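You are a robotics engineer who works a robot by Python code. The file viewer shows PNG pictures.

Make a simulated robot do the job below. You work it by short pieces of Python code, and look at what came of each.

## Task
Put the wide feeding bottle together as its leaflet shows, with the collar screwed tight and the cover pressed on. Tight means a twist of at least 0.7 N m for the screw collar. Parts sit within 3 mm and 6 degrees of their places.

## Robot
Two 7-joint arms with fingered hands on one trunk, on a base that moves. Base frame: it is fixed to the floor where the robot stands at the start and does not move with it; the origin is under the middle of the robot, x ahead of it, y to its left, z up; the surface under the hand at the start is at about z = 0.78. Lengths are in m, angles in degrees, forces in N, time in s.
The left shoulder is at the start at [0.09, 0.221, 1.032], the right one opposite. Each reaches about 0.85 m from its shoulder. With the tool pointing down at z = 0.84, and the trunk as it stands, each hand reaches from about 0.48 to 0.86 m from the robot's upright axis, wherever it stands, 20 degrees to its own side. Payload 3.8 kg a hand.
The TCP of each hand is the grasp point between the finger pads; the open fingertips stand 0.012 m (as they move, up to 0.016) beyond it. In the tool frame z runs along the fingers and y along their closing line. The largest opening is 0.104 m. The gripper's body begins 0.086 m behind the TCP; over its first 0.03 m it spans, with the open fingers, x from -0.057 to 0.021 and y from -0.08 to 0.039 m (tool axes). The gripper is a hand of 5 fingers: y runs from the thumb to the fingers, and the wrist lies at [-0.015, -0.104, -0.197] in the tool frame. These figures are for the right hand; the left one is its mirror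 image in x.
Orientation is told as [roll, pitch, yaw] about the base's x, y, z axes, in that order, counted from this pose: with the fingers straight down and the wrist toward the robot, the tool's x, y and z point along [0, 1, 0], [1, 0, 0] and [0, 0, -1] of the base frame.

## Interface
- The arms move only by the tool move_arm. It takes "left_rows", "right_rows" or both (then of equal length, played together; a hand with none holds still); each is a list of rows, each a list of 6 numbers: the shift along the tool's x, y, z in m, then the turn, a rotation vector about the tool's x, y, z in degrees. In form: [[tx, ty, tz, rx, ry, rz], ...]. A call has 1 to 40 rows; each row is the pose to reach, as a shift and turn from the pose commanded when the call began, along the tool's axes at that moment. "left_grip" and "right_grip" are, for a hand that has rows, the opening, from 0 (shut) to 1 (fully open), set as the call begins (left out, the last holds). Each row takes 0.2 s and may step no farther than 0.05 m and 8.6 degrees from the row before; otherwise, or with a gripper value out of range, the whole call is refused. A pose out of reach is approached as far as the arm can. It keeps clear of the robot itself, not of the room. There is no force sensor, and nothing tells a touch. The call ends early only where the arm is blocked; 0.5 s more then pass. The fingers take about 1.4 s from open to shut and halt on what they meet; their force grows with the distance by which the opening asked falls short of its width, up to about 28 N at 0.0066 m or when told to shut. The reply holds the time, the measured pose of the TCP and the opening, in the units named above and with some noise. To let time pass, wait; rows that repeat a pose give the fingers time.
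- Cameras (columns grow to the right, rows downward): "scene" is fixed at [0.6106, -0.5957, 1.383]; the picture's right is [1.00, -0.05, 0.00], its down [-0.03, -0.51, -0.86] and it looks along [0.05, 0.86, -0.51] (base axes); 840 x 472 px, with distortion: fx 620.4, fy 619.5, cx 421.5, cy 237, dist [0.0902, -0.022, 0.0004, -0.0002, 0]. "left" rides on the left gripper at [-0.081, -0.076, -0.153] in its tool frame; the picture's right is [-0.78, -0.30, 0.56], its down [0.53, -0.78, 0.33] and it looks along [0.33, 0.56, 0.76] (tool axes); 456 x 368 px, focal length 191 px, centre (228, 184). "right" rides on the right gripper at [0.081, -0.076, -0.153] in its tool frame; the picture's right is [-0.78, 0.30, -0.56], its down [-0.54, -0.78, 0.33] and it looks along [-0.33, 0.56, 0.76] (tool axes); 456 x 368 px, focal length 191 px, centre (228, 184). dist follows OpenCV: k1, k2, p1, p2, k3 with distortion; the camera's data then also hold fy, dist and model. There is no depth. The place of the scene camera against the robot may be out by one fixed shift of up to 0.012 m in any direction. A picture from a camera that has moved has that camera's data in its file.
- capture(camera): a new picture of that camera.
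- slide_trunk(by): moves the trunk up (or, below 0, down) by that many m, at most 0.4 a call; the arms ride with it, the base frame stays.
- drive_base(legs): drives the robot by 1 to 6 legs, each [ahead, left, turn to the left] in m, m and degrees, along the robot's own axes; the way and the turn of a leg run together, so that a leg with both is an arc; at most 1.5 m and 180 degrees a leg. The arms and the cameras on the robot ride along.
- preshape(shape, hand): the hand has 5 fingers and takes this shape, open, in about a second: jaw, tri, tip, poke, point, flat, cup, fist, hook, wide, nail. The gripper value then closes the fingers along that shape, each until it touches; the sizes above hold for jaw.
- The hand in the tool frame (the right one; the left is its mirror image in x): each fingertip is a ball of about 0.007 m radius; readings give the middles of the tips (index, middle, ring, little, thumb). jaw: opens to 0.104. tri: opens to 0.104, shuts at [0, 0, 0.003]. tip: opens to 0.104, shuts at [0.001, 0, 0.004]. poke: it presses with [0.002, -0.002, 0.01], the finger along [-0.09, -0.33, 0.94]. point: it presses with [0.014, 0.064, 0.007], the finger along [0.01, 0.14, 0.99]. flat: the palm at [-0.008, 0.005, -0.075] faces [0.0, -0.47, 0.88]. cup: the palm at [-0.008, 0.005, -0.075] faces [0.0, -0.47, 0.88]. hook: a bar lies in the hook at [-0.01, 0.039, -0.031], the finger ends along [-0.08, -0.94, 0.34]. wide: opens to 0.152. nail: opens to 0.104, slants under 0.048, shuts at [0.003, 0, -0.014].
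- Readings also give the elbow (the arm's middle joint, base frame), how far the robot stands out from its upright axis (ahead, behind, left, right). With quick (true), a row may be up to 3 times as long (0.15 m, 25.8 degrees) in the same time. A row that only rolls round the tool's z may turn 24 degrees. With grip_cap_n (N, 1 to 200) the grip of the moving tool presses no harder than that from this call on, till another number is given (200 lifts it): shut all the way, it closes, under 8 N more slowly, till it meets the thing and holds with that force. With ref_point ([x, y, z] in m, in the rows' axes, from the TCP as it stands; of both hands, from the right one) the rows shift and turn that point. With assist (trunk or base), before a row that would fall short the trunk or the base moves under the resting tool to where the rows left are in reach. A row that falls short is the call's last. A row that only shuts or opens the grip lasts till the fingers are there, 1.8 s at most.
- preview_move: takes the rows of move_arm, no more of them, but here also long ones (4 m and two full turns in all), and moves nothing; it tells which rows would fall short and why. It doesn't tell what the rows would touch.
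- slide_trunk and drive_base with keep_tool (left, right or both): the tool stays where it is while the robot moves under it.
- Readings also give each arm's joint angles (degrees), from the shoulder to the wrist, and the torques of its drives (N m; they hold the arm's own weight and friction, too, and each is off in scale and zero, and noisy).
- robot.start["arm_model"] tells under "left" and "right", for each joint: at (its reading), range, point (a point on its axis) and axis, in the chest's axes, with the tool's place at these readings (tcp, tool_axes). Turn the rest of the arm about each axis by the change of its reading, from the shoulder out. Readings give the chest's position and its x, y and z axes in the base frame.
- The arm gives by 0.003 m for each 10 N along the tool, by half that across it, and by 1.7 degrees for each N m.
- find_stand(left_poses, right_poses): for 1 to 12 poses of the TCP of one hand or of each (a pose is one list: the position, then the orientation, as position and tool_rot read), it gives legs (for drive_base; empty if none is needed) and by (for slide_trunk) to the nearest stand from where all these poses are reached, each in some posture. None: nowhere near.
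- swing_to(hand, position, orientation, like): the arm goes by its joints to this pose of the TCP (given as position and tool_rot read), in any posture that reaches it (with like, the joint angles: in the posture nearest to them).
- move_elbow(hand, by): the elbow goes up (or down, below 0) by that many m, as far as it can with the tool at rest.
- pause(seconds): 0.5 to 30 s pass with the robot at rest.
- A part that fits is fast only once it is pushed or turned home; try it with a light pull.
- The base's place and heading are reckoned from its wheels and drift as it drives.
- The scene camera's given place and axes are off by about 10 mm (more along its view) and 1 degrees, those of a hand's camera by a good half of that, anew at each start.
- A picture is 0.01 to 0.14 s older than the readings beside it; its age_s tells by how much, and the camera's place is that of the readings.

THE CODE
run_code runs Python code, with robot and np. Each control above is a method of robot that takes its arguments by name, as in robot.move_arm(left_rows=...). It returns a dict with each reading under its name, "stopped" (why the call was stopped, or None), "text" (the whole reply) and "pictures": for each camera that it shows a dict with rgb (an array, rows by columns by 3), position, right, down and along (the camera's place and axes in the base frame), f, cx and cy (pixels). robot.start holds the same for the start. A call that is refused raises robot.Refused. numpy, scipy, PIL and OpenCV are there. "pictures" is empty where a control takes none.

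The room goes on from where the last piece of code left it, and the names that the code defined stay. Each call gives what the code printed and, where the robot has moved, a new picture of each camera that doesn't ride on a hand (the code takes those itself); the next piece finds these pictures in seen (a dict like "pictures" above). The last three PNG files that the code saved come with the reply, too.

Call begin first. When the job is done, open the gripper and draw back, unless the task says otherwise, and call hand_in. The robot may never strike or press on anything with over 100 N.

Request:
begin()

```text
The code runs in /workdir/runs/start0.
t: 0.0
left_position: [0.4269, 0.217, 1.0838]
left_tool_rot: [0.1, 0.0, -0.1]
left_opening: 0.1037
left_shape: jaw
left_fingertips: [[-0.006, 0.058, 0.0029], [0.0115, 0.0594, 0.0043], [0.0279, 0.0595, 0.0001], [0.0431, 0.0573, -0.0192], [-0.0006, -0.0588, 0.0026]]
left_joint angles: [107.3, 59.6, -38.9, 124.9, 85.8, -115.2, 56.5]
left_joint torques: [9.31, -1.12, 6.22, -1.57, -0.58, 0.52, 0.34]
left_elbow: [0.2513, 0.4624, 1.0598]
right_position: [0.5273, -0.1438, 1.1173]
right_tool_rot: [0.0, 0.0, 0.0]
right_opening: 0.1037
right_shape: jaw
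right_fingertips: [[0.006, 0.0582, 0.0034], [-0.0102, 0.0593, 0.0039], [-0.0272, 0.0582, 0.0], [-0.0429, 0.0573, -0.019], [-0.0007, -0.0595, 0.002]]
right_joint angles: [114.6, 37.0, -49.3, 101.2, -109.9, 114.8, -128.5]
right_joint torques: [14.4, 0.57, 6.14, -0.28, -0.45, -0.57, -0.07]
right_elbow: [0.3342, -0.3804, 1.0876]
trunk travel left (down, up): [-0.125, 0.331]
robot x, y, heading: [0.0002, 0.0014, 0.0]
stands out: [0.603, 0.317, 0.542, 0.458]
chest position: [0.0514, -0.0003, 1.0431]
chest axes: [[0.9593, 0.0, -0.2825], [0.0, 1.0, 0.0], [0.2825, 0.0, 0.9593]]
at 0 s; pictures: scene
```

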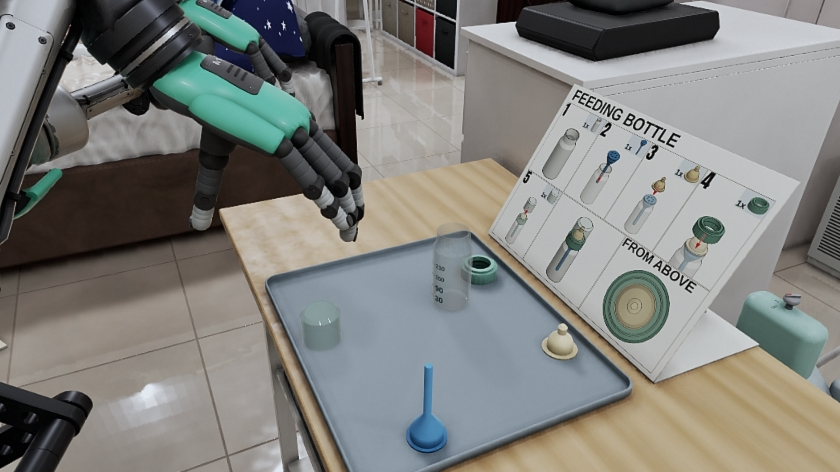

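```python
from PIL import Image
import cv2
print(robot.start.keys())
print(robot.start['arm_model'])
sc = robot.start['pictures']['scene']
print({k:v for k,v in sc.items() if k!='rgb'})
def save(a,name,scale=1):
    im=Image.fromarray(a)
    if scale!=1: im=im.resize((int(im.width*scale),int(im.height*scale)),Image.BICUBIC)
    im.save(name)
save(sc['rgb'][70:390,480:810],'leaf.png',3.5)
l=robot.capture(camera='left'); r=robot.capture(camera='right')
print(l['text'])
save(l['pictures']['left']['rgb'],'l.png',2); save(r['pictures']['right']['rgb'],'r.png',2)
print({k:v for k,v in r['pictures']['right'].items() if k!='rgb'})
```

```text
dict_keys(['stopped', 'text', 't', 'left_position', 'left_tool_rot', 'left_opening', 'left_shape', 'left_fingertips', 'left_joint angles', 'left_joint torques', 'left_elbow', 'right_position', 'right_tool_rot', 'right_opening', 'right_shape', 'right_fingertips', 'right_joint angles', 'right_joint torques', 'right_elbow', 'trunk travel left (down, up)', 'robot x, y, heading', 'stands out', 'chest position', 'chest axes', 'pictures', 'arm_model'])
{'left': {'at': [107.32, 59.59, -38.89, 124.95, 85.79, -115.17, 56.49], 'range': [[-66.0, 170.0], [-23.0, 147.0], [-147.0, 147.0], [2.0, 144.0], [-164.0, 164.0], [-115.0, 115.0], [-172.0, 172.0]], 'point': [[0.0396, 0.152, 0.0002], [0.0396, 0.2211, 0.0002], [0.0819, 0.2966, 0.0134], [0.1891, 0.4635, 0.071], [0.2011, 0.3998, 0.1587], [0.1915, 0.2315, 0.3048], [0.2356, 0.2315, 0.272]], 'axis': [[0.0, -1.0, 0.0], [-0.2981, 0.0, 0.9545], [-0.4832, -0.8624, -0.1509], [0.8279, -0.394, -0.3993], [0.0433, 0.7546, -0.6548], [-0.497, -0.5523, -0.6693], [-0.8028, -0.0001, 0.5962]], 'slides': [False, False, False, False, False, False, False], 'tcp': [0.3474, 0.2166, 0.145], 'tool_axes': [[-0.0002, 1.0, -0.0001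], [0.9593, 0.0003, 0.2823], [0.2823, -0.0001, -0.9593]]}, 'right': {'at': [114.56, 37.01, -49.27, 101.18, -109.9, 114.82, -128.5], 'range': [[-66.0, 170.0], [-23.0, 147.0], [-147.0, 147.0], [2.0, 144.0], [-164.0, 164.0], [-115.0, 115.0], [-172.0, 172.0]], 'point': [[0.0396, -0.1521, 0.0002], [0.0396, -0.2211, 0.0002], [0.1032, -0.2739, 0.0293], [0.2559, -0.379, 0.1203], [0.2778, -0.3185, 0.2083], [0.2777, -0.1601, 0.3653], [0.3219, -0.1601, 0.3325]], 'axis': [[0.0, -1.0, 0.0], [0.416, 0.0, -0.9094], [0.7261, -0.602, 0.3321], [-0.6724, -0.521, 0.5257], [-0.0001, 0.7103, 0.7039], [-0.467, 0.6224, -0.6281], [0.8026, 0.0003, -0.5965]], 'slides': [False, False, False, False, False, False, False], 'tcp': [0.4336, -0.145, 0.2055], 'tool_axes': [[-0.0003, 1.0, 0.0], [0.9594, 0.0003, 0.282], [0.282, 0.0001, -0.9594]]}}
{'position': array([ 0.6106, -0.5957,  1.383 ]), 'right': array([ 0.9986, -0.0534,  0.    ]), 'down': array([-0.0272, -0.5087, -0.8605]), 'along': array([ 0.046 ,  0.8593, -0.5094]), 'f': 620.4, 'cx': 421.5, 'cy': 237.0, 'fy': 619.5, 'dist': array([ 0.0902, -0.022 ,  0.0004, -0.0002,  0.    ]), 'model': 'radial', 'age_s': 0.05}
taken
{'position': array([ 0.4488, -0.0618,  1.2709]), 'right': array([ 0.2979, -0.7755,  0.5566]), 'down': array([-0.7759, -0.5363, -0.3321]), 'along': array([ 0.556 , -0.333 , -0.7615]), 'f': 191.1, 'cx': 228.0, 'cy': 184.0, 'age_s': 0.022}
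at 0 s; pictures: leaf.png, l.png, r.png
```

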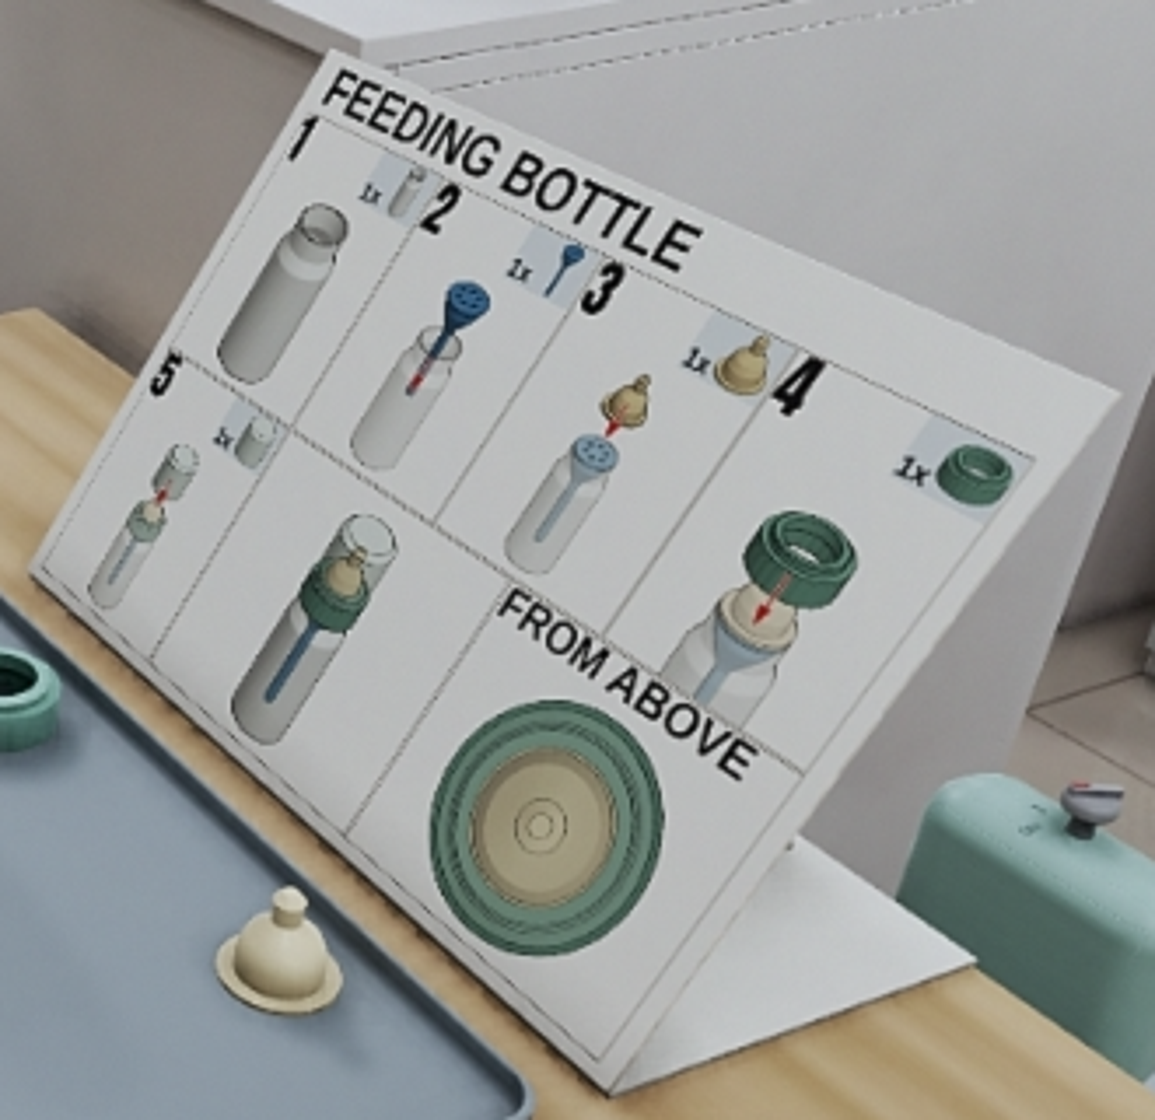

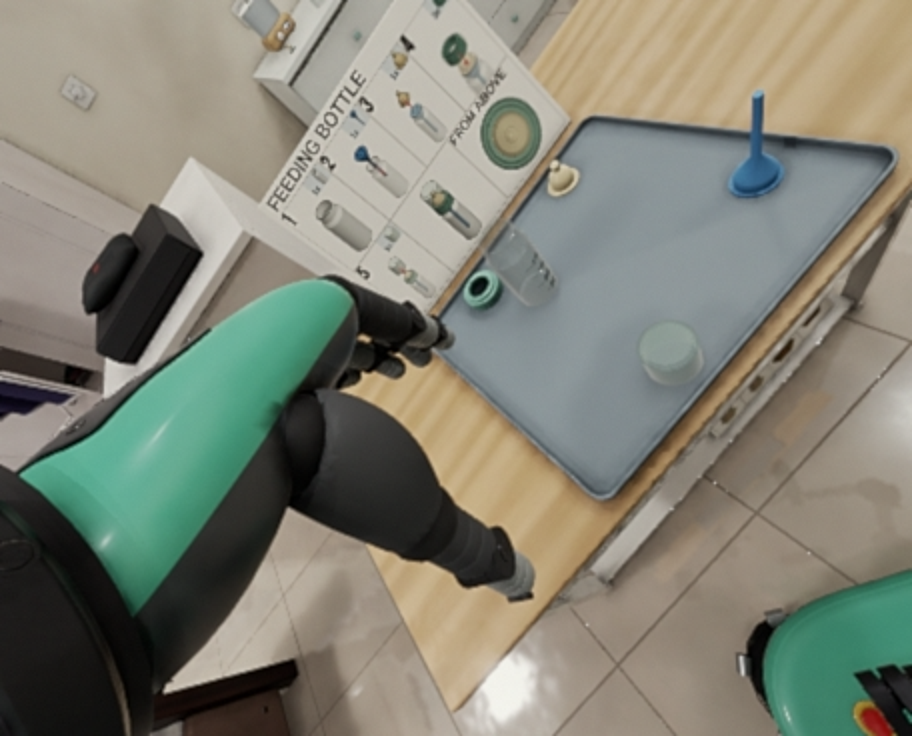

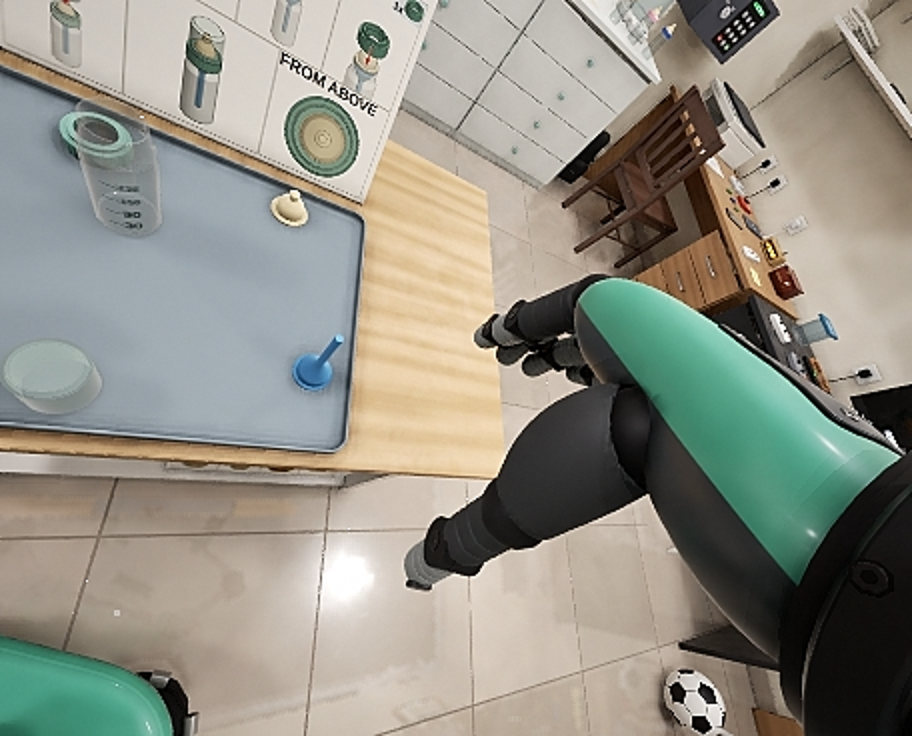

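```python
from scipy.spatial.transform import Rotation as Rot
def ray(c,u,v):
    if 'dist' in c and c.get('dist') is not None:
        K=np.array([[c['f'],0,c['cx']],[0,c.get('fy',c['f']),c['cy']],[0,0,1]])
        x,y=cv2.undistortPoints(np.array([[[u,v]]],float),K,np.array(c['dist'],float))[0,0]
    else:
        x=(u-c['cx'])/c['f']; y=(v-c['cy'])/c['f']
    d=np.array(c['right'])*x+np.array(c['down'])*y+np.array(c['along'])
    return np.array(c['position']),d/np.linalg.norm(d)
def proj(c,P):
    P=np.atleast_2d(P)-np.array(c['position'])
    X=np.stack([P@c['right'],P@c['down'],P@c['along']],1)
    K=np.array([[c['f'],0,c['cx']],[0,c.get('fy',c['f']),c['cy']],[0,0,1]])
    d=np.array(c['dist'],float) if c.get('dist') is not None else np.zeros(5)
    return cv2.projectPoints(X,np.zeros(3),np.zeros(3),K,d)[0][:,0]
def onz(c,u,v,z):
    o,d=ray(c,u,v); return o+d*(z-o[2])/d[2]
def tri(obs):
    A=np.zeros((3,3));b=np.zeros(3);rs=[]
    for c,u,v in obs:
        o,d=ray(c,u,v);M=np.eye(3)-np.outer(d,d);A+=M;b+=M@o;rs.append((o,d))
    p=np.linalg.solve(A,b)
    return p,[round(float(np.linalg.norm(np.cross(p-o,d))),4) for o,d in rs]
np.set_printoptions(precision=4,suppress=True)
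L=l['pictures']['left'];R=r['pictures']['right']
print('vent tip',tri([(sc,428.5,366),(L,379,46),(R,169.5,169)]))
print('vent base',tri([(sc,427,436),(L,378,88),(R,156,186)]))
print('teat tip',tri([(sc,563,325),(L,276,80.5),(R,147.5,96)]))
print('collar top',tri([(sc,479.5,263),(L,239.5,143),(R,47,66)]))
print('cover top',tri([(sc,320.5,313),(L,334,174),(R,23,184)]))
print('bottle base',tri([(sc,451,301),(L,269,144),(R,66,108)]))
for n,(u,v) in dict(a=(266,280),b=(632,385),c=(471,231),t1=(220,209),t2=(491,158),lf1=(655,380),lf2=(489,233)).items(): print(n,onz(sc,u,v,0.785))
save(sc['rgb'][200:470,280:600],'tray.png',3.5)
```

```text
vent tip (array([ 0.6472, -0.0847,  0.9176]), [0.0019, 0.0042, 0.0061])
vent base (array([ 0.6466, -0.0864,  0.8128]), [0.0028, 0.0042, 0.0069])
teat tip (array([0.8362, 0.0563, 0.8517]), [0.0007, 0.004, 0.0033])
collar top (array([0.747 , 0.2327, 0.8363]), [0.0038, 0.006, 0.0035])
cover top (array([0.5117, 0.0903, 0.858 ]), [0.0031, 0.0065, 0.0089])
bottle base (array([0.6968, 0.1636, 0.8147]), [0.003, 0.0058, 0.006])
a [0.3954 0.2849 0.785 ]
b [0.9244 0.0105 0.785 ]
c [0.7609 0.4306 0.785 ]
t1 [0.2625 0.5465 0.785 ]
t2 [0.8514 0.7771 0.785 ]
lf1 [0.9582 0.0186 0.785 ]
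lf2 [0.7942 0.4212 0.785 ]
at 0 s; pictures: tray.png
```

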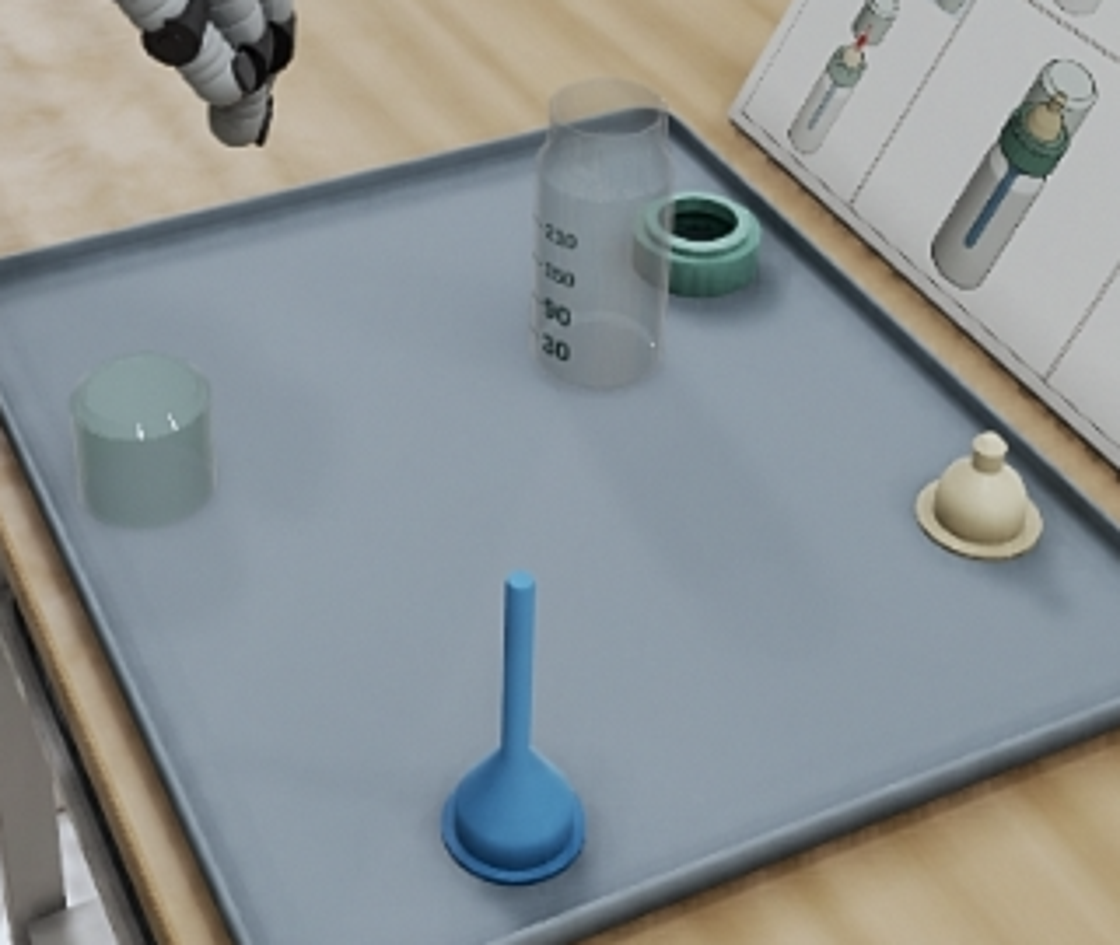

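```python
import time, pickle
from scipy.optimize import least_squares
R0=np.array([[0,1,0],[1,0,0],[0,0,-1]],float).T
def rpy2R(r): return Rot.from_euler('xyz',r,degrees=True).as_matrix()@R0
def R2rpy(R): return Rot.from_matrix(R@R0.T).as_euler('xyz',degrees=True)
def rv(v): return Rot.from_rotvec(np.array(v,float),degrees=True).as_matrix()
def Rz(a): return rv([0,0,a])
def Ry(a): return rv([0,a,0])
def Rx(a): return rv([a,0,0])
def unit(v): v=np.array(v,float); return v/np.linalg.norm(v)
AM=robot.start['arm_model']
S=dict(robot.start)
def upd(res):
    for k,v in res.items():
        if k not in('pictures',): S[k]=v
    return res
def pose(h): return np.array(S[h+'_position'],float),rpy2R(S[h+'_tool_rot'])
def chest(): return np.array(S['chest position'],float),np.array(S['chest axes'],float).T
def _rod(a,t):
    K=np.array([[0,-a[2],a[1]],[a[2],0,-a[0]],[-a[1],a[0],0]]);return np.eye(3)+np.sin(t)*K+(1-np.cos(t))*K@K
def fk(h,q,ch=None,full=False):
    m=AM[h];cp,cR=ch if ch is not None else chest()
    Rm=cR.copy();t=cp.copy();pts=[];axs=[]
    for i in range(7):
        a=unit(m['axis'][i]);p=np.array(m['point'][i])
        pts.append(Rm@p+t);axs.append(Rm@a)
        Ri=_rod(a,np.radians(q[i]-m['at'][i]))
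        t=t+Rm@(p-Ri@p);Rm=Rm@Ri
    P=Rm@np.array(m['tcp'])+t;Rt=Rm@np.array(m['tool_axes']).T
    if full: return P,Rt,np.array(pts),np.array(axs)
    return P,Rt
def ik(h,P,Rt,q0=None,ch=None,margin=3,it=80):
    m=AM[h];lo=np.array(m['range'])[:,0]+margin;hi=np.array(m['range'])[:,1]-margin
    q=np.clip(np.array(q0 if q0 is not None else S[h+'_joint angles'],float),lo,hi)
    for _ in range(it):
        p,Rr,pts,axs=fk(h,q,ch,True)
        e=np.r_[P-p,0.2*Rot.from_matrix(Rt@Rr.T).as_rotvec()]
        if np.linalg.norm(e)<2e-4: break
        J=np.vstack([np.cross(axs,p-pts).T,0.2*axs.T])
        free=np.ones(7,bool)
        for k in range(3):
            Jf=J*free
            dq=np.degrees(Jf.T@np.linalg.solve(Jf@Jf.T+1e-4*np.eye(6),e))
            bad=((q<=lo+1e-6)&(dq<0))|((q>=hi-1e-6)&(dq>0))
            if not (bad&free).any(): break
            free&=~bad
        dq*=min(1,15/max(1e-9,np.abs(dq).max()))
        q=np.clip(q+dq,lo,hi)
    return q,float(np.linalg.norm(e))
for h in('left','right'):
    p,Rr,pts,axs=fk(h,S[h+'_joint angles'],full=True);print(p,R2rpy(Rr));print(pts)
for n,(u,v) in dict(a=(266,280),b=(632,385),c=(471,231),t1=(220,209),t2=(491,158),t3=(325,470),lf1=(655,380),lf2=(489,233)).items(): print(n,onz(sc,u,v,0.81))
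print('leaflet top', tri([(sc,575,85),(L,132,103)]),tri([(sc,800,182),(R,222,-20)]))
print([m for m in dir(robot) if not m.startswith('_')])
```

```text
[0.4257 0.2165 1.0839] [-0.0206  0.0834  0.0724]
[[0.0894 0.1517 1.0321]
 [0.0894 0.2208 1.0321]
 [0.1337 0.2963 1.0328]
 [0.2528 0.4632 1.0577]
 [0.2892 0.3996 1.1385]
 [0.3215 0.2314 1.2814]
 [0.3545 0.2314 1.2374]]
[ 0.5253 -0.1451  1.1179] [-0.0173 -0.0157  0.0466]
[[ 0.0894 -0.1524  1.0321]
 [ 0.0894 -0.2214  1.0321]
 [ 0.1587 -0.2742  1.0421]
 [ 0.3309 -0.3792  1.0864]
 [ 0.3767 -0.3187  1.1646]
 [ 0.4208 -0.1602  1.3152]
 [ 0.454  -0.1602  1.2712]]
a [0.4044 0.2481 0.81  ]
b [ 0.9113 -0.0149  0.81  ]
c [0.7546 0.3877 0.81  ]
t1 [0.277  0.4987 0.81  ]
t2 [0.8414 0.7197 0.81  ]
t3 [ 0.5295 -0.1261  0.81  ]
lf1 [ 0.9437 -0.0071  0.81  ]
lf2 [0.7866 0.3787 0.81  ]
leaflet top (array([0.9176, 0.4106, 1.0601]), [0.011, 0.011]) (array([1.0922, 0.0597, 1.0644]), [0.0079, 0.0079])
['Refused', 'start']
at 0 s; pictures: none, as the robot has not moved
```

```python
CMD={h:pose(h) for h in('left','right')}
def interp(p0,Ra,p1,Rb,n,ref=None):
    w=Rot.from_matrix(Rb@Ra.T).as_rotvec()
    out=[]
    for i in range(1,n+1):
        s=i/n;Ri=Rot.from_rotvec(w*s).as_matrix()@Ra
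        if ref is None: pi=p0+(p1-p0)*s
        else: pi=(p0+Ra@ref)*(1-s)+(p1+Rb@ref)*s-Ri@ref
        out.append((pi,Ri))
    return out
def nsteps(p0,Ra,p1,Rb,dp,da):
    return max(1,int(np.ceil(np.linalg.norm(p1-p0)/dp-1e-9)),int(np.ceil(np.degrees(Rot.from_matrix(Rb@Ra.T).magnitude())/da-1e-9)))
def torows(h,path):
    p0,Ra=CMD[h]
    return [list(map(float,np.r_[Ra.T@(p-p0),Rot.from_matrix(Ra.T@Rr).as_rotvec(degrees=True)])) for p,Rr in path]
def err(h):
    p,Rr=pose(h);return p-CMD[h][0],Rot.from_matrix(Rr@CMD[h][1].T).as_rotvec(degrees=True)
def rep(h):
    e=err(h)
    print(h,'pos',np.array(S[h+'_position']),'rot',S[h+'_tool_rot'],'open',S[h+'_opening'],'err mm',np.round(e[0]*1000,1),'deg',np.round(e[1],1),'q',S[h+'_joint angles'])
def play(paths,grips={},quiet=False,**kw):
    n=max(len(v) for v in paths.values())
    paths={h:list(v)+[v[-1]]*(n-len(v)) for h,v in paths.items()}
    for i in range(0,n,40):
        a={h+'_rows':torows(h,v[i:i+40]) for h,v in paths.items()}
        for h,g in grips.items(): a[h+'_grip']=float(g)
        res=upd(robot.move_arm(**a,**kw))
        if res['stopped']:
            print('STOPPED',res['stopped'])
            for h in paths: CMD[h]=pose(h)
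            break
        for h,v in paths.items(): CMD[h]=v[i:i+40][-1]
    if not quiet:
        for h in paths: rep(h)
    return res
def mkpath(h,wps,dp=0.03,da=6,ref=None):
    p0,Ra=CMD[h];path=[]
    for p1,Rb in wps:
        p1=p0 if p1 is None else np.array(p1,float);Rb=Ra if Rb is None else Rb
        path+=interp(p0,Ra,p1,Rb,nsteps(p0,Ra,p1,Rb,dp,da),ref);p0,Ra=p1,Rb
    return path
def go(h,p=None,Rr=None,grip=None,dp=0.03,da=6,ref=None,hold=0,quiet=False,**kw):
    path=mkpath(h,[(p,Rr)],dp,da,ref);path+=[path[-1]]*hold
    return play({h:path},{} if grip is None else {h:grip},quiet,**kw)
def prev(h,wps):
    res=robot.preview_move(**{h+'_rows':torows(h,mkpath(h,wps,0.1,20))[:40]});return res['text']
PICS=[]
def cap(cam,tag=''):
    res=robot.capture(camera=cam);c=dict(res['pictures'][cam]);c['cam']=cam;c['tag']=tag
    c['keys']=list(res.keys())
    for h in('left','right'):
        c[h+'_pose']=pose(h);c[h+'_cmd']=CMD[h];c[h+'_tips']=np.array(S[h+'_fingertips'])
    PICS.append(c);return c
def mosaic(ims,name,cols=2,scale=1):
    ims=[np.array(Image.fromarray(i).resize((int(i.shape[1]*scale),int(i.shape[0]*scale)),Image.BICUBIC)) for i in ims]
    H=max(i.shape[0] for i in ims);W=max(i.shape[1] for i in ims);rows=(len(ims)+cols-1)//cols
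    M=np.zeros((rows*H,cols*W,3),np.uint8)
    for k,i in enumerate(ims): M[k//cols*H:k//cols*H+i.shape[0],k%cols*W:k%cols*W+i.shape[1]]=i
    Image.fromarray(M).save(name)
c=cap('right');print(c['keys']);cap('left');cap('scene')
for p,r in [([0.56,-0.08,1.08],[0,-10,30]),([0.6,0.0,1.05],[0,-20,45]),([0.62,-0.15,1.02],[0,-30,60]),([0.55,-0.1,1.0],[0,-40,30])]:
    print(p,r,ik('right',np.array(p),rpy2R(r)));print(prev('right',[(p,rpy2R(r))]))
```

```text
['stopped', 'text', 'taken', 'pictures']
[0.56, -0.08, 1.08] [0, -10, 30] (array([ 103.6775,   37.6861,  -47.2328,  104.4143, -108.0649,   90.5047,
       -151.0007]), 2.5159935604712595e-05)
every row is in reach
right fingertips at the last pose, as now bent (base frame): [[0.606, -0.047, 1.088], [0.615, -0.061, 1.087], [0.623, -0.076, 1.091], [0.626, -0.092, 1.109], [0.509, -0.11, 1.068]]
[0.6, 0.0, 1.05] [0, -20, 45] (array([  96.6217,   31.0994,  -49.2581,   99.2956, -110.254 ,   71.5782,
       -163.9911]), 8.573408298722705e-07)
every row is in reach
right fingertips at the last pose, as now bent (base frame): [[0.634, 0.042, 1.068], [0.647, 0.031, 1.067], [0.658, 0.018, 1.071], [0.662, 0.002, 1.088], [0.56, -0.04, 1.029]]
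[0.62, -0.15, 1.02] [0, -30, 60] (array([ 126.526 ,   68.0727,  -97.0441,  113.1493,  -92.2013,   28.5956,
       -169.    ]), 0.07373597330291493)
right hand would fall short: row 3, 4 (row 3: joint 7 at its end (1 is at the shoulder); short by 0.01 m and 5.0 degrees; another posture of the arm reaches the last pose; with assist the robot looks for a place from which the rows are in reach)
right fingertips at the last pose, as now bent (base frame): [[0.639, -0.103, 1.047], [0.655, -0.111, 1.047], [0.669, -0.121, 1.05], [0.676, -0.138, 1.065], [0.594, -0.195, 0.989]]
[0.55, -0.1, 1.0] [0, -40, 30] (array([  72.1571,   65.9702,  -43.3044,  135.0305, -137.1446,   46.6127,
       -134.1004]), 1.2679631298495986e-05)
every row is in reach
right fingertips at the last pose, as now bent (base frame): [[0.586, -0.073, 1.036], [0.596, -0.087, 1.035], [0.602, -0.103, 1.038], [0.598, -0.123, 1.052], [0.511, -0.123, 0.961]]
at 0 s; pictures: scene
```

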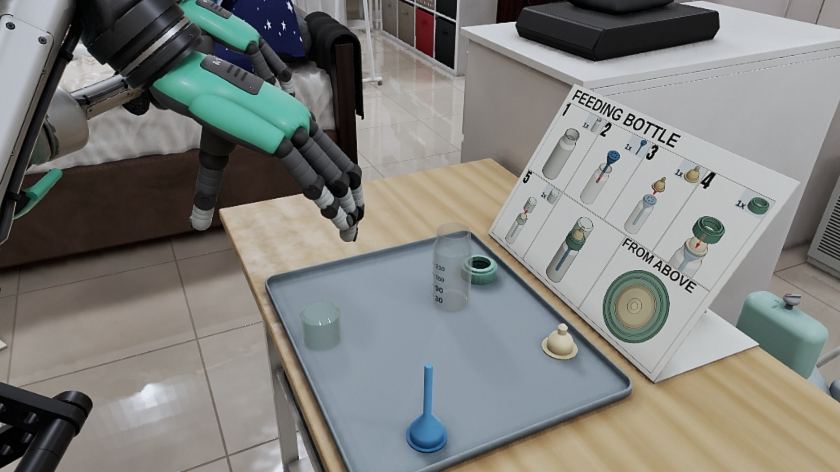

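```python
ims=[]
for p,r in [([0.56,-0.08,1.08],[0,-10,30]),([0.62,0.0,1.04],[0,-15,45]),([0.68,0.03,1.03],[15,-10,40]),([0.68,-0.10,1.0],[20,-25,35]),([0.6,-0.15,1.0],[30,-10,20]),([0.56,-0.10,1.02],[10,-35,25])]:
    t=prev('right',[(p,rpy2R(r))])
    if not t.startswith('every'): print('skip',p,r,t);continue
    res=go('right',p,rpy2R(r));upd(robot.pause(seconds=0.5))
    ims.append(cap('right','cal')['rgb']);cap('scene','cal')
print(res['text'])
mosaic(ims,'m.png',3,1.3)
```

```text
right pos [ 0.5583 -0.08    1.0801] rot [-0.2, -10.0, 30.0] open 0.1039 err mm [-1.7  0.   0.1] deg [-0.2 -0.1 -0. ] q [107.4, 40.6, -52.2, 104.9, -104.8, 87.1, -150.0]
right pos [ 0.6181 -0.0008  1.0415] rot [0.1, -15.1, 44.8] open 0.1039 err mm [-1.9 -0.8  1.5] deg [ 0.1 -0.  -0.2] q [102.0, 29.6, -55.3, 91.6, -105.8, 71.9, -166.7]
skip [0.68, 0.03, 1.03] [15, -10, 40] right hand would fall short: row 1 (row 1: joint 7 at its end (1 is at the shoulder); short by 0.009 m and 2.0 degrees; another posture of the arm reaches the last pose; with assist the robot looks for a place from which the rows are in reach)
right fingertips at the last pose, as now bent (base frame): [[0.718, 0.071, 1.039], [0.73, 0.06, 1.034], [0.742, 0.046, 1.034], [0.751, 0.029, 1.047], [0.634, -0.008, 1.018]]
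skip [0.68, -0.1, 1.0] [20, -25, 35] right hand would fall short: row 2 (row 2: joint 7 at its end (1 is at the shoulder); short by 0.06 m and 10.0 degrees; another posture of the arm reaches the last pose; with assist the robot looks for a place from which the rows are in reach)
right fingertips at the last pose, as now bent (base frame): [[0.718, -0.065, 1.024], [0.73, -0.076, 1.019], [0.741, -0.09, 1.017], [0.747, -0.111, 1.027], [0.635, -0.131, 0.974]]
right pos [ 0.598  -0.1522  1.0015] rot [30.0, -10.0, 19.9] open 0.1039 err mm [-2.  -2.2  1.5] deg [-0.   0.  -0.1] q [83.5, 55.3, -42.0, 100.1, -88.2, 66.3, -154.5]
right pos [ 0.5598 -0.1015  1.0198] rot [9.8, -35.1, 25.3] open 0.1039 err mm [-0.2 -1.5 -0.2] deg [-0.1 -0.2  0.2] q [77.1, 63.2, -42.0, 128.5, -121.7, 49.6, -138.7]
t: 8.0
left_position: [0.4267, 0.2172, 1.0837]
left_tool_rot: [0.1, 0.1, -0.1]
left_opening: 0.1037
left_shape: jaw
left_fingertips: [[-0.006, 0.058, 0.0029], [0.0115, 0.0594, 0.0043], [0.0279, 0.0595, 0.0001], [0.0431, 0.0573, -0.0192], [-0.0006, -0.0588, 0.0026]]
left_joint angles: [107.1, 59.7, -38.9, 125.0, 85.8, -115.0, 56.5]
left_joint torques: [9.13, -0.91, 6.29, -1.61, -0.64, 0.54, 0.33]
left_elbow: [0.2517, 0.4638, 1.0575]
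right_position: [0.5598, -0.1015, 1.0198]
right_tool_rot: [9.8, -35.1, 25.3]
right_opening: 0.1039
right_shape: jaw
right_fingertips: [[0.006, 0.0582, 0.0034], [-0.0102, 0.0593, 0.0039], [-0.0272, 0.0582, 0.0], [-0.0429, 0.0573, -0.019], [-0.0007, -0.0595, 0.002]]
right_joint angles: [77.1, 63.2, -42.0, 128.5, -121.7, 49.6, -138.7]
right_joint torques: [11.46, 3.78, 7.42, 0.24, -0.22, -1.1, -0.12]
right_elbow: [0.2313, -0.474, 0.977]
right joints allow a turn about the tool's z of: [330.0, -20.0]
trunk travel left (down, up): [-0.125, 0.331]
robot x, y, heading: [0.0002, 0.0014, 0.0]
stands out: [0.629, 0.317, 0.542, 0.549]
chest position: [0.051, 0.0009, 1.044]
chest axes: [[0.9596, 0.0, -0.2812], [0.0, 1.0, -0.0001], [0.2812, 0.0001, 0.9596]]
at 8 s; pictures: scene, m.png
```

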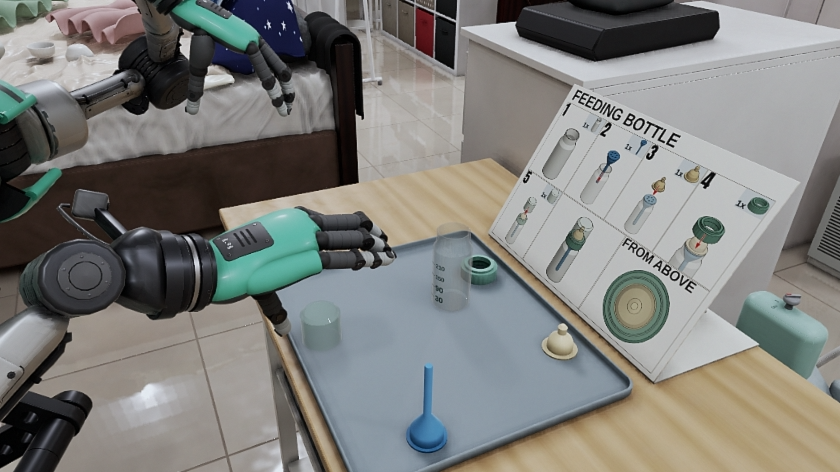

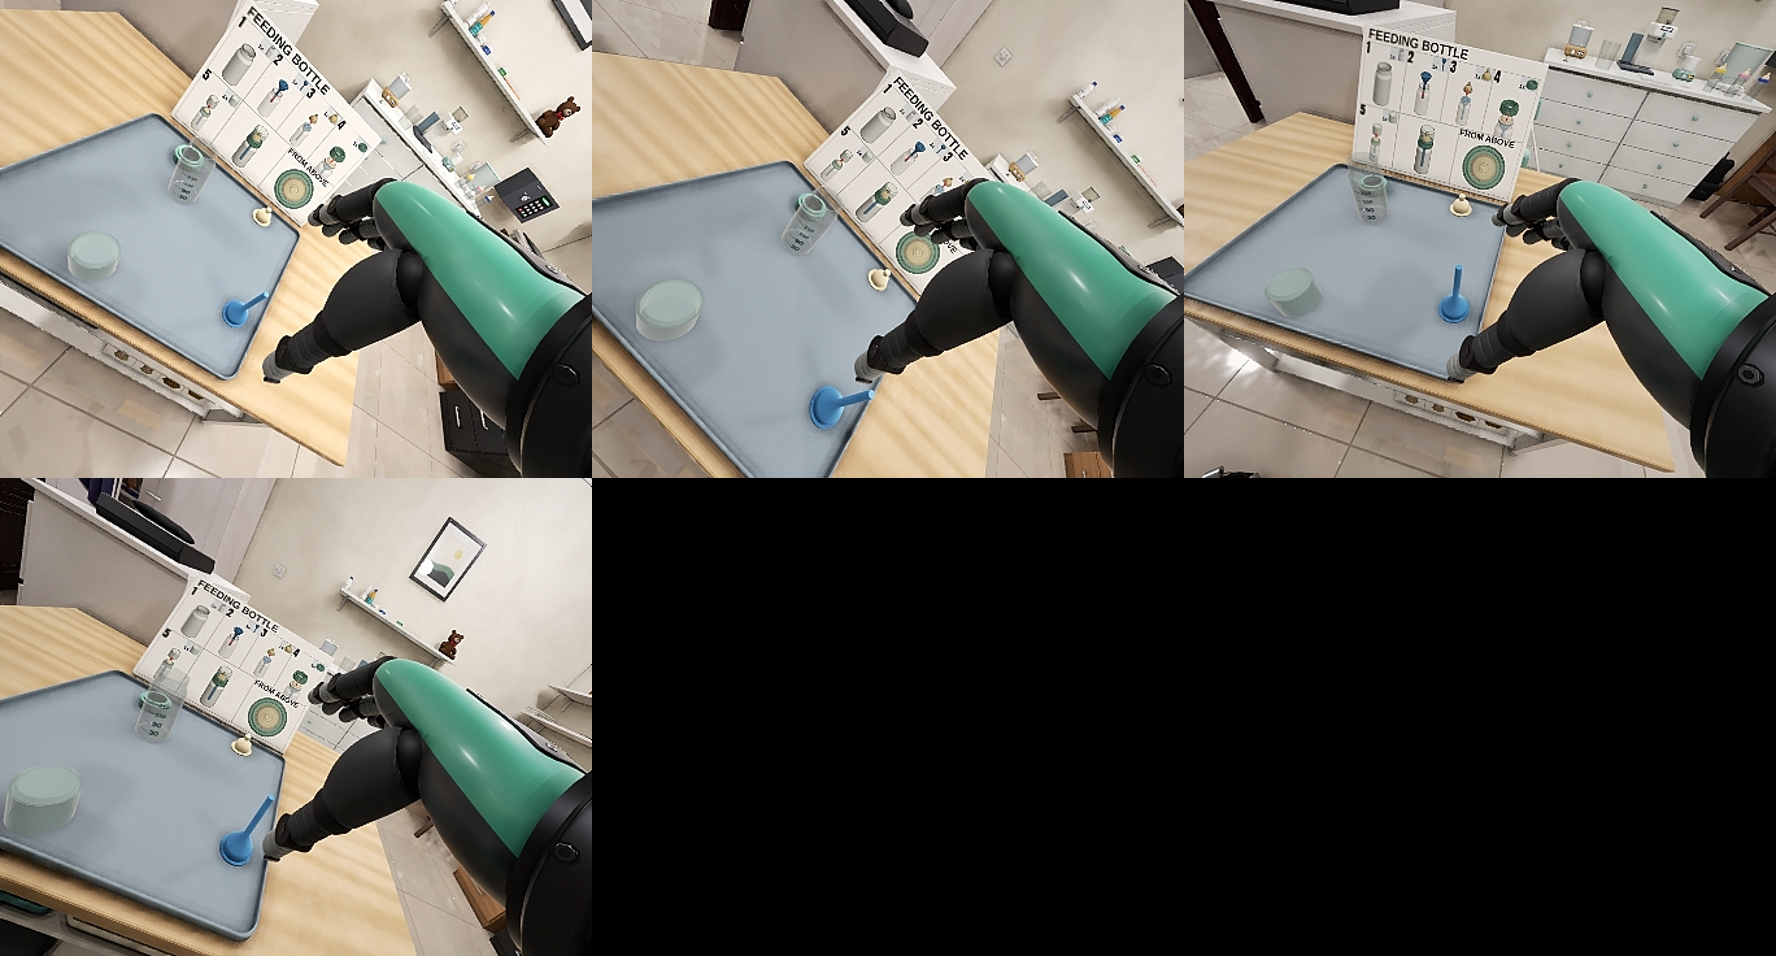

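```python
ims=[]
def tour(h,lst):
    for p,r in lst:
        t=prev(h,[(p,rpy2R(r))])
        if not t.startswith('every'): print('skip',p,r,t[:200]);continue
        res=go(h,p,rpy2R(r));upd(robot.pause(seconds=0.5))
        ims.append(cap(h,'cal')['rgb']);cap('scene','cal')
tour('right',[([0.72,-0.02,1.03],[0,-25,30]),([0.74,0.02,1.02],[15,-10,15]),([0.72,-0.12,1.02],[35,-10,10]),([0.62,0.05,1.06],[0,-10,10]),([0.55,-0.3,1.08],[10,-20,30])])
tour('left',[([0.52,0.25,1.05],[0,-15,-10]),([0.62,0.3,1.03],[-15,-15,-20]),([0.66,0.2,1.05],[-25,-10,0]),([0.6,0.1,1.05],[-25,-20,15]),([0.68,0.3,1.02],[0,-25,-35]),([0.55,0.2,1.02],[-10,-35,-15]),([0.55,0.3,1.1],[0,-20,-10])])
mosaic(ims,'m.png',4,1.0)
```

```text
right pos [ 0.7185 -0.0191  1.0315] rot [-0.1, -25.0, 30.3] open 0.1039 err mm [-1.5  0.9  1.5] deg [-0.1 -0.   0.3] q [99.5, 26.0, -57.1, 80.9, -122.4, 59.4, -159.8]
right pos [0.7399 0.0198 1.0205] rot [15.2, -9.8, 15.0] open 0.1039 err mm [-0.1 -0.2  0.5] deg [0.1 0.2 0. ] q [106.3, 10.6, -57.2, 55.8, -117.5, 68.3, -151.0]
right pos [ 0.7177 -0.1208  1.0188] rot [35.0, -9.9, 10.1] open 0.1039 err mm [-2.3 -0.8 -1.2] deg [-0.   0.1  0.1] q [92.4, 33.7, -42.9, 71.9, -100.8, 66.5, -154.1]
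right pos [0.6191 0.0494 1.0595] rot [0.0, -9.8, 9.9] open 0.1039 err mm [-0.9 -0.6 -0.5] deg [-0.   0.2 -0.1] q [113.3, 12.4, -64.0, 83.5, -126.8, 92.2, -127.5]
skip [0.55, -0.3, 1.08] [10, -20, 30] right hand would fall short: row 4 (row 4: joint 7 at its end (1 is at the shoulder); short by 0.037 m and 3.0 degrees; another posture of the arm reaches the last pose; with assist the robot looks fo
left pos [0.5191 0.2504 1.0478] rot [0.1, -14.9, -10.0] open 0.1037 err mm [-0.9  0.4 -2.2] deg [0.1 0.1 0. ] q [92.0, 74.6, -40.3, 124.8, 75.5, -80.6, 37.0]
left pos [0.6211 0.303  1.0279] rot [-14.9, -15.1, -20.0] open 0.1037 err mm [ 1.1  3.  -2.1] deg [ 0.1 -0.1  0. ] q [86.1, 64.7, -38.6, 90.2, 93.8, -70.4, 3.8]
left pos [0.6612 0.2037 1.0512] rot [-25.0, -10.1, 0.3] open 0.1037 err mm [1.2 3.7 1.2] deg [ 0.  -0.1  0.3] q [94.8, 50.4, -45.6, 91.4, 73.3, -73.6, 40.8]
left pos [0.5998 0.1021 1.05  ] rot [-25.0, -20.2, 15.4] open 0.1037 err mm [-0.2  2.1  0. ] deg [ 0.1 -0.2  0.4] q [96.7, 46.4, -53.7, 118.7, 45.1, -84.4, 79.9]
left pos [0.6793 0.2986 1.0206] rot [0.0, -25.1, -35.0] open 0.1037 err mm [-0.7 -1.4  0.6] deg [-0.1 -0.1  0. ] q [90.3, 60.3, -45.8, 82.3, 96.8, -59.2, -20.0]
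left pos [0.5485 0.1985 1.0231] rot [-10.1, -35.2, -14.7] open 0.1037 err mm [-1.5 -1.5  3.1] deg [-0.1 -0.2  0.2] q [78.2, 85.3, -43.6, 132.6, 62.9, -40.2, 47.3]
left pos [0.5502 0.2995 1.1016] rot [-0.3, -20.0, -9.9] open 0.1037 err mm [ 0.2 -0.5  1.6] deg [-0.3  0.  -0. ] q [96.6, 74.3, -38.7, 113.6, 78.3, -78.5, 26.5]
at 30 s; pictures: scene, m.png
```

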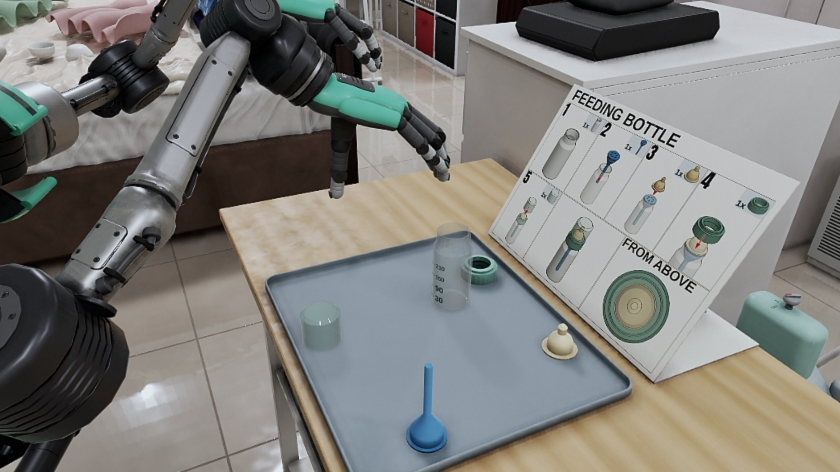

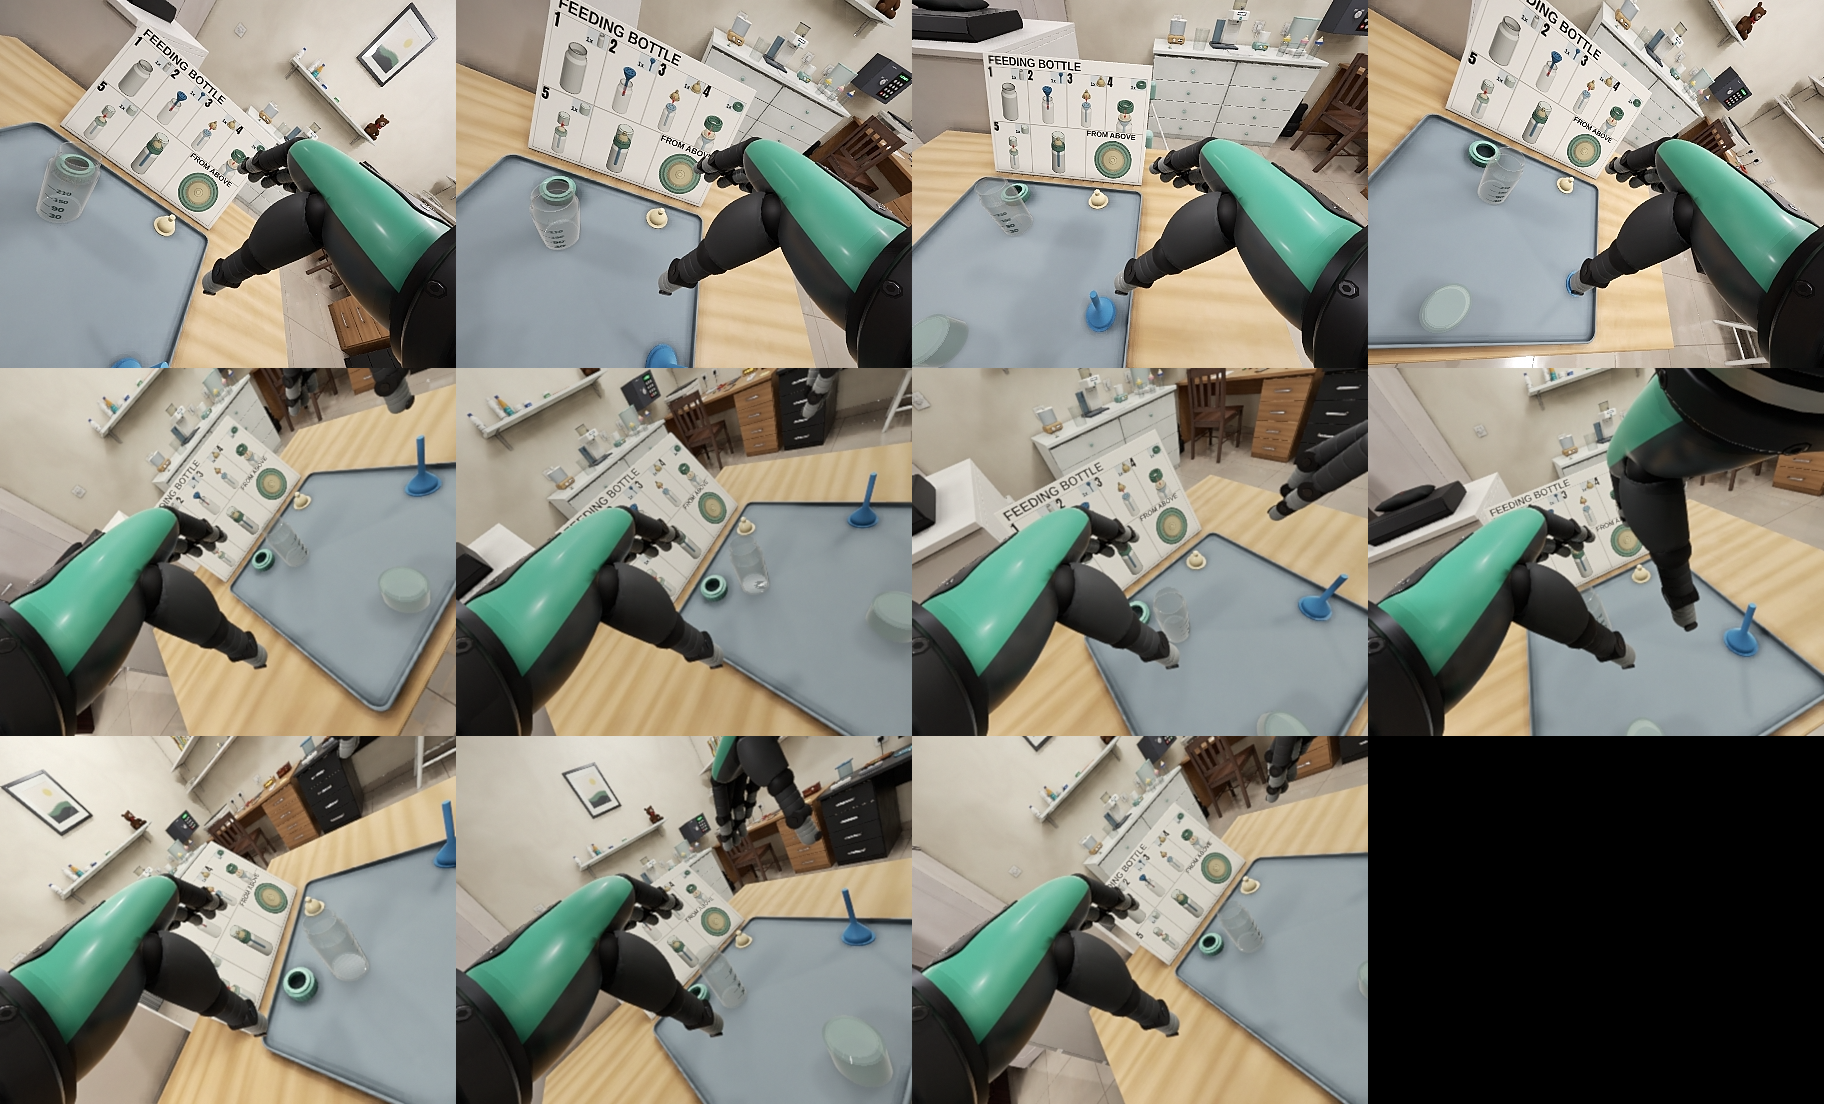

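```python
rep('right');rep('left')
CAL=[c for c in PICS if c['cam']!='scene']
SC=[c for c in PICS if c['cam']=='scene']
scmed=np.median(np.stack([c['rgb'] for c in SC]),0).astype(np.uint8)
scm=dict(SC[0]);scm['rgb']=scmed
CAL.append(scm)
# static hand masks
masks={}
for h in('left','right'):
    st=np.stack([cv2.GaussianBlur(c['rgb'],(0,0),1.5) for c in CAL if c['cam']==h]).astype(float)
    poly={'right':[(232,160),(290,133),(330,140),(456,220),(456,368),(385,368),(385,290),(320,255),(225,302),(195,295),(200,260),(245,215),(270,195),(240,185)]}['right']
    poly=np.array(poly)
    if h=='left': poly=np.c_[456-poly[:,0],poly[:,1]]
    m=np.full((368,456),255,np.uint8);cv2.fillPoly(m,[poly],0);masks[h]=cv2.erode(m,np.ones((9,9),np.uint8))
masks['scene']=np.full((472,840),255,np.uint8);masks['scene'][:260,:380]=0
sift=cv2.SIFT_create(contrastThreshold=0.015)
FE=[]
for c in CAL:
    g=cv2.cvtColor(c['rgb'],cv2.COLOR_RGB2GRAY);g=cv2.resize(g,None,fx=2,fy=2,interpolation=cv2.INTER_CUBIC)
    k,d=sift.detectAndCompute(g,cv2.resize(masks[c['cam']],None,fx=2,fy=2,interpolation=cv2.INTER_NEAREST))
    xy=(np.array([a.pt for a in k])-0.25+0.5)/2-0.5
    d=np.sqrt(d/d.sum(1,keepdims=True));FE.append((xy,d.astype(np.float32)))
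print([len(f[0]) for f in FE])
# check camera pose vs tool pose
for c in CAL[:-1]:
    p,Rr=c[c['cam']+'_pose'];print(c['cam'],Rr.T@(c['position']-p),Rr.T@c['along'],c['f'])
```

```text
right pos [0.6188 0.0488 1.0599] rot [0.1, -9.8, 10.0] open 0.1039 err mm [-1.2 -1.2 -0.1] deg [0.1 0.2 0. ] q [113.3, 12.5, -63.9, 83.6, -126.7, 92.1, -127.6]
left pos [0.5503 0.2993 1.1016] rot [-0.1, -20.1, -9.9] open 0.1037 err mm [ 0.3 -0.7  1.6] deg [-0.1 -0.1  0.1] q [96.6, 74.3, -38.8, 113.7, 78.1, -78.4, 26.6]
[4437, 2072, 4449, 2903, 4957, 3869, 3609, 4420, 3779, 4162, 1814, 1863, 2014, 1409, 1747, 1621, 1885, 5189]
right [ 0.082  -0.0785 -0.1536] [-0.333   0.556   0.7615] 191.1
left [-0.0815 -0.0771 -0.153 ] [0.3344 0.5541 0.7624] 191.1
right [ 0.0825 -0.0762 -0.1551] [-0.3341  0.5562  0.761 ] 191.1
right [ 0.0811 -0.0771 -0.1535] [-0.3355  0.5549  0.7613] 191.1
right [ 0.0818 -0.0765 -0.1515] [-0.332   0.5585  0.7602] 191.1
right [ 0.0826 -0.0773 -0.1534] [-0.3327  0.556   0.7617] 191.1
right [ 0.0821 -0.0764 -0.1519] [-0.3344  0.555   0.7617] 191.1
right [ 0.0835 -0.0774 -0.1543] [-0.3343  0.5559  0.761 ] 191.1
right [ 0.082  -0.0773 -0.153 ] [-0.3353  0.5552  0.7612] 191.1
right [ 0.0816 -0.0778 -0.1538] [-0.3352  0.5556  0.7609] 191.1
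left [-0.0808 -0.077  -0.1522] [0.3357 0.5562 0.7603] 191.1
left [-0.0811 -0.0771 -0.1535] [0.3337 0.5559 0.7614] 191.1
left [-0.0816 -0.0769 -0.1518] [0.3325 0.5547 0.7627] 191.1
left [-0.0807 -0.078  -0.1521] [0.3329 0.5531 0.7636] 191.1
left [-0.0813 -0.0766 -0.1533] [0.3355 0.555  0.7612] 191.1
left [-0.0805 -0.0765 -0.1509] [0.335  0.5548 0.7615] 191.1
left [-0.0806 -0.0782 -0.1517] [0.3333 0.5542 0.7627] 191.1
at 30 s; pictures: none, as the robot has not moved
```

```python
def norm_xy(c,uv):
    uv=np.atleast_2d(uv).astype(float)
    if c.get('dist') is not None:
        K=np.array([[c['f'],0,c['cx']],[0,c.get('fy',c['f']),c['cy']],[0,0,1]])
        return cv2.undistortPoints(uv[:,None],K,np.array(c['dist'],float))[:,0]
    return (uv-[c['cx'],c['cy']])/c['f']
def camR(c):
    M=np.stack([c['right'],c['down'],c['along']],1);U,_,V=np.linalg.svd(M);return U@V
def rays(c,uv):
    x=norm_xy(c,uv);d=np.c_[x,np.ones(len(x))]@camR(c).T;return d/np.linalg.norm(d,axis=1,keepdims=True)
bf=cv2.BFMatcher()
def build(CAL,tol):
    par={}
    def find(a):
        while par.setdefault(a,a)!=a: par[a]=par[par[a]];a=par[a]
        return a
    for i in range(len(CAL)):
        for j in range(i+1,len(CAL)):
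            m=bf.knnMatch(FE[i][1],FE[j][1],k=2)
            m=np.array([(a.queryIdx,a.trainIdx) for a,b in m if a.distance<0.75*b.distance])
            if len(m)<8: continue
            di=rays(CAL[i],FE[i][0][m[:,0]]);dj=rays(CAL[j],FE[j][0][m[:,1]])
            b=unit(CAL[j]['position']-CAL[i]['position'])
            n=np.cross(b,di);n/=np.linalg.norm(n,axis=1,keepdims=True)
            ok=np.abs((n*dj).sum(1))<tol
            if ok.sum()<10: continue
            E,inl=cv2.findEssentialMat(norm_xy(CAL[i],FE[i][0][m[ok,0]]),norm_xy(CAL[j],FE[j][0][m[ok,1]]),np.eye(3),cv2.RANSAC,0.999,1.0/191)
            if inl is None: continue
            for a,b_ in m[ok][inl[:,0]>0]:
                ka=(i,)+tuple(np.round(FE[i][0][a],2));kb=(j,)+tuple(np.round(FE[j][0][b_],2))
                par[find(ka)]=find(kb)
    T={}
    for k in list(par): T.setdefault(find(k),[]).append(k)
    return [t for t in T.values() if len(t)>=3 and len({k[0] for k in t})==len(t)]
t0=time.time();TR=build(CAL,0.04);print(len(TR),time.time()-t0)
good=[];X0=[]
for t in TR:
    P,rs=tri([(CAL[i],u,v) for i,u,v in t])
    e=[np.linalg.norm(proj(CAL[i],P)[0]-[u,v])/CAL[i]['f'] for i,u,v in t]
    dep=[(P-CAL[i]['position'])@CAL[i]['along'] for i,u,v in t]
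    if max(e)<0.04 and min(dep)>0.2 and max(dep)<8: good.append(t);X0.append(P)
X0=np.array(X0);print(len(good),np.bincount([k[0] for t in good for k in t]))
print((np.linalg.norm(X0-[0.8,0.1,0.9],axis=1)<0.5).sum())
```

```text
1159 54.83577847480774
1136 [151 267 405 292 302 235 396 404 392 408 353 375 387 196 210 193 415 189]
682
at 30 s; pictures: none, as the robot has not moved
```

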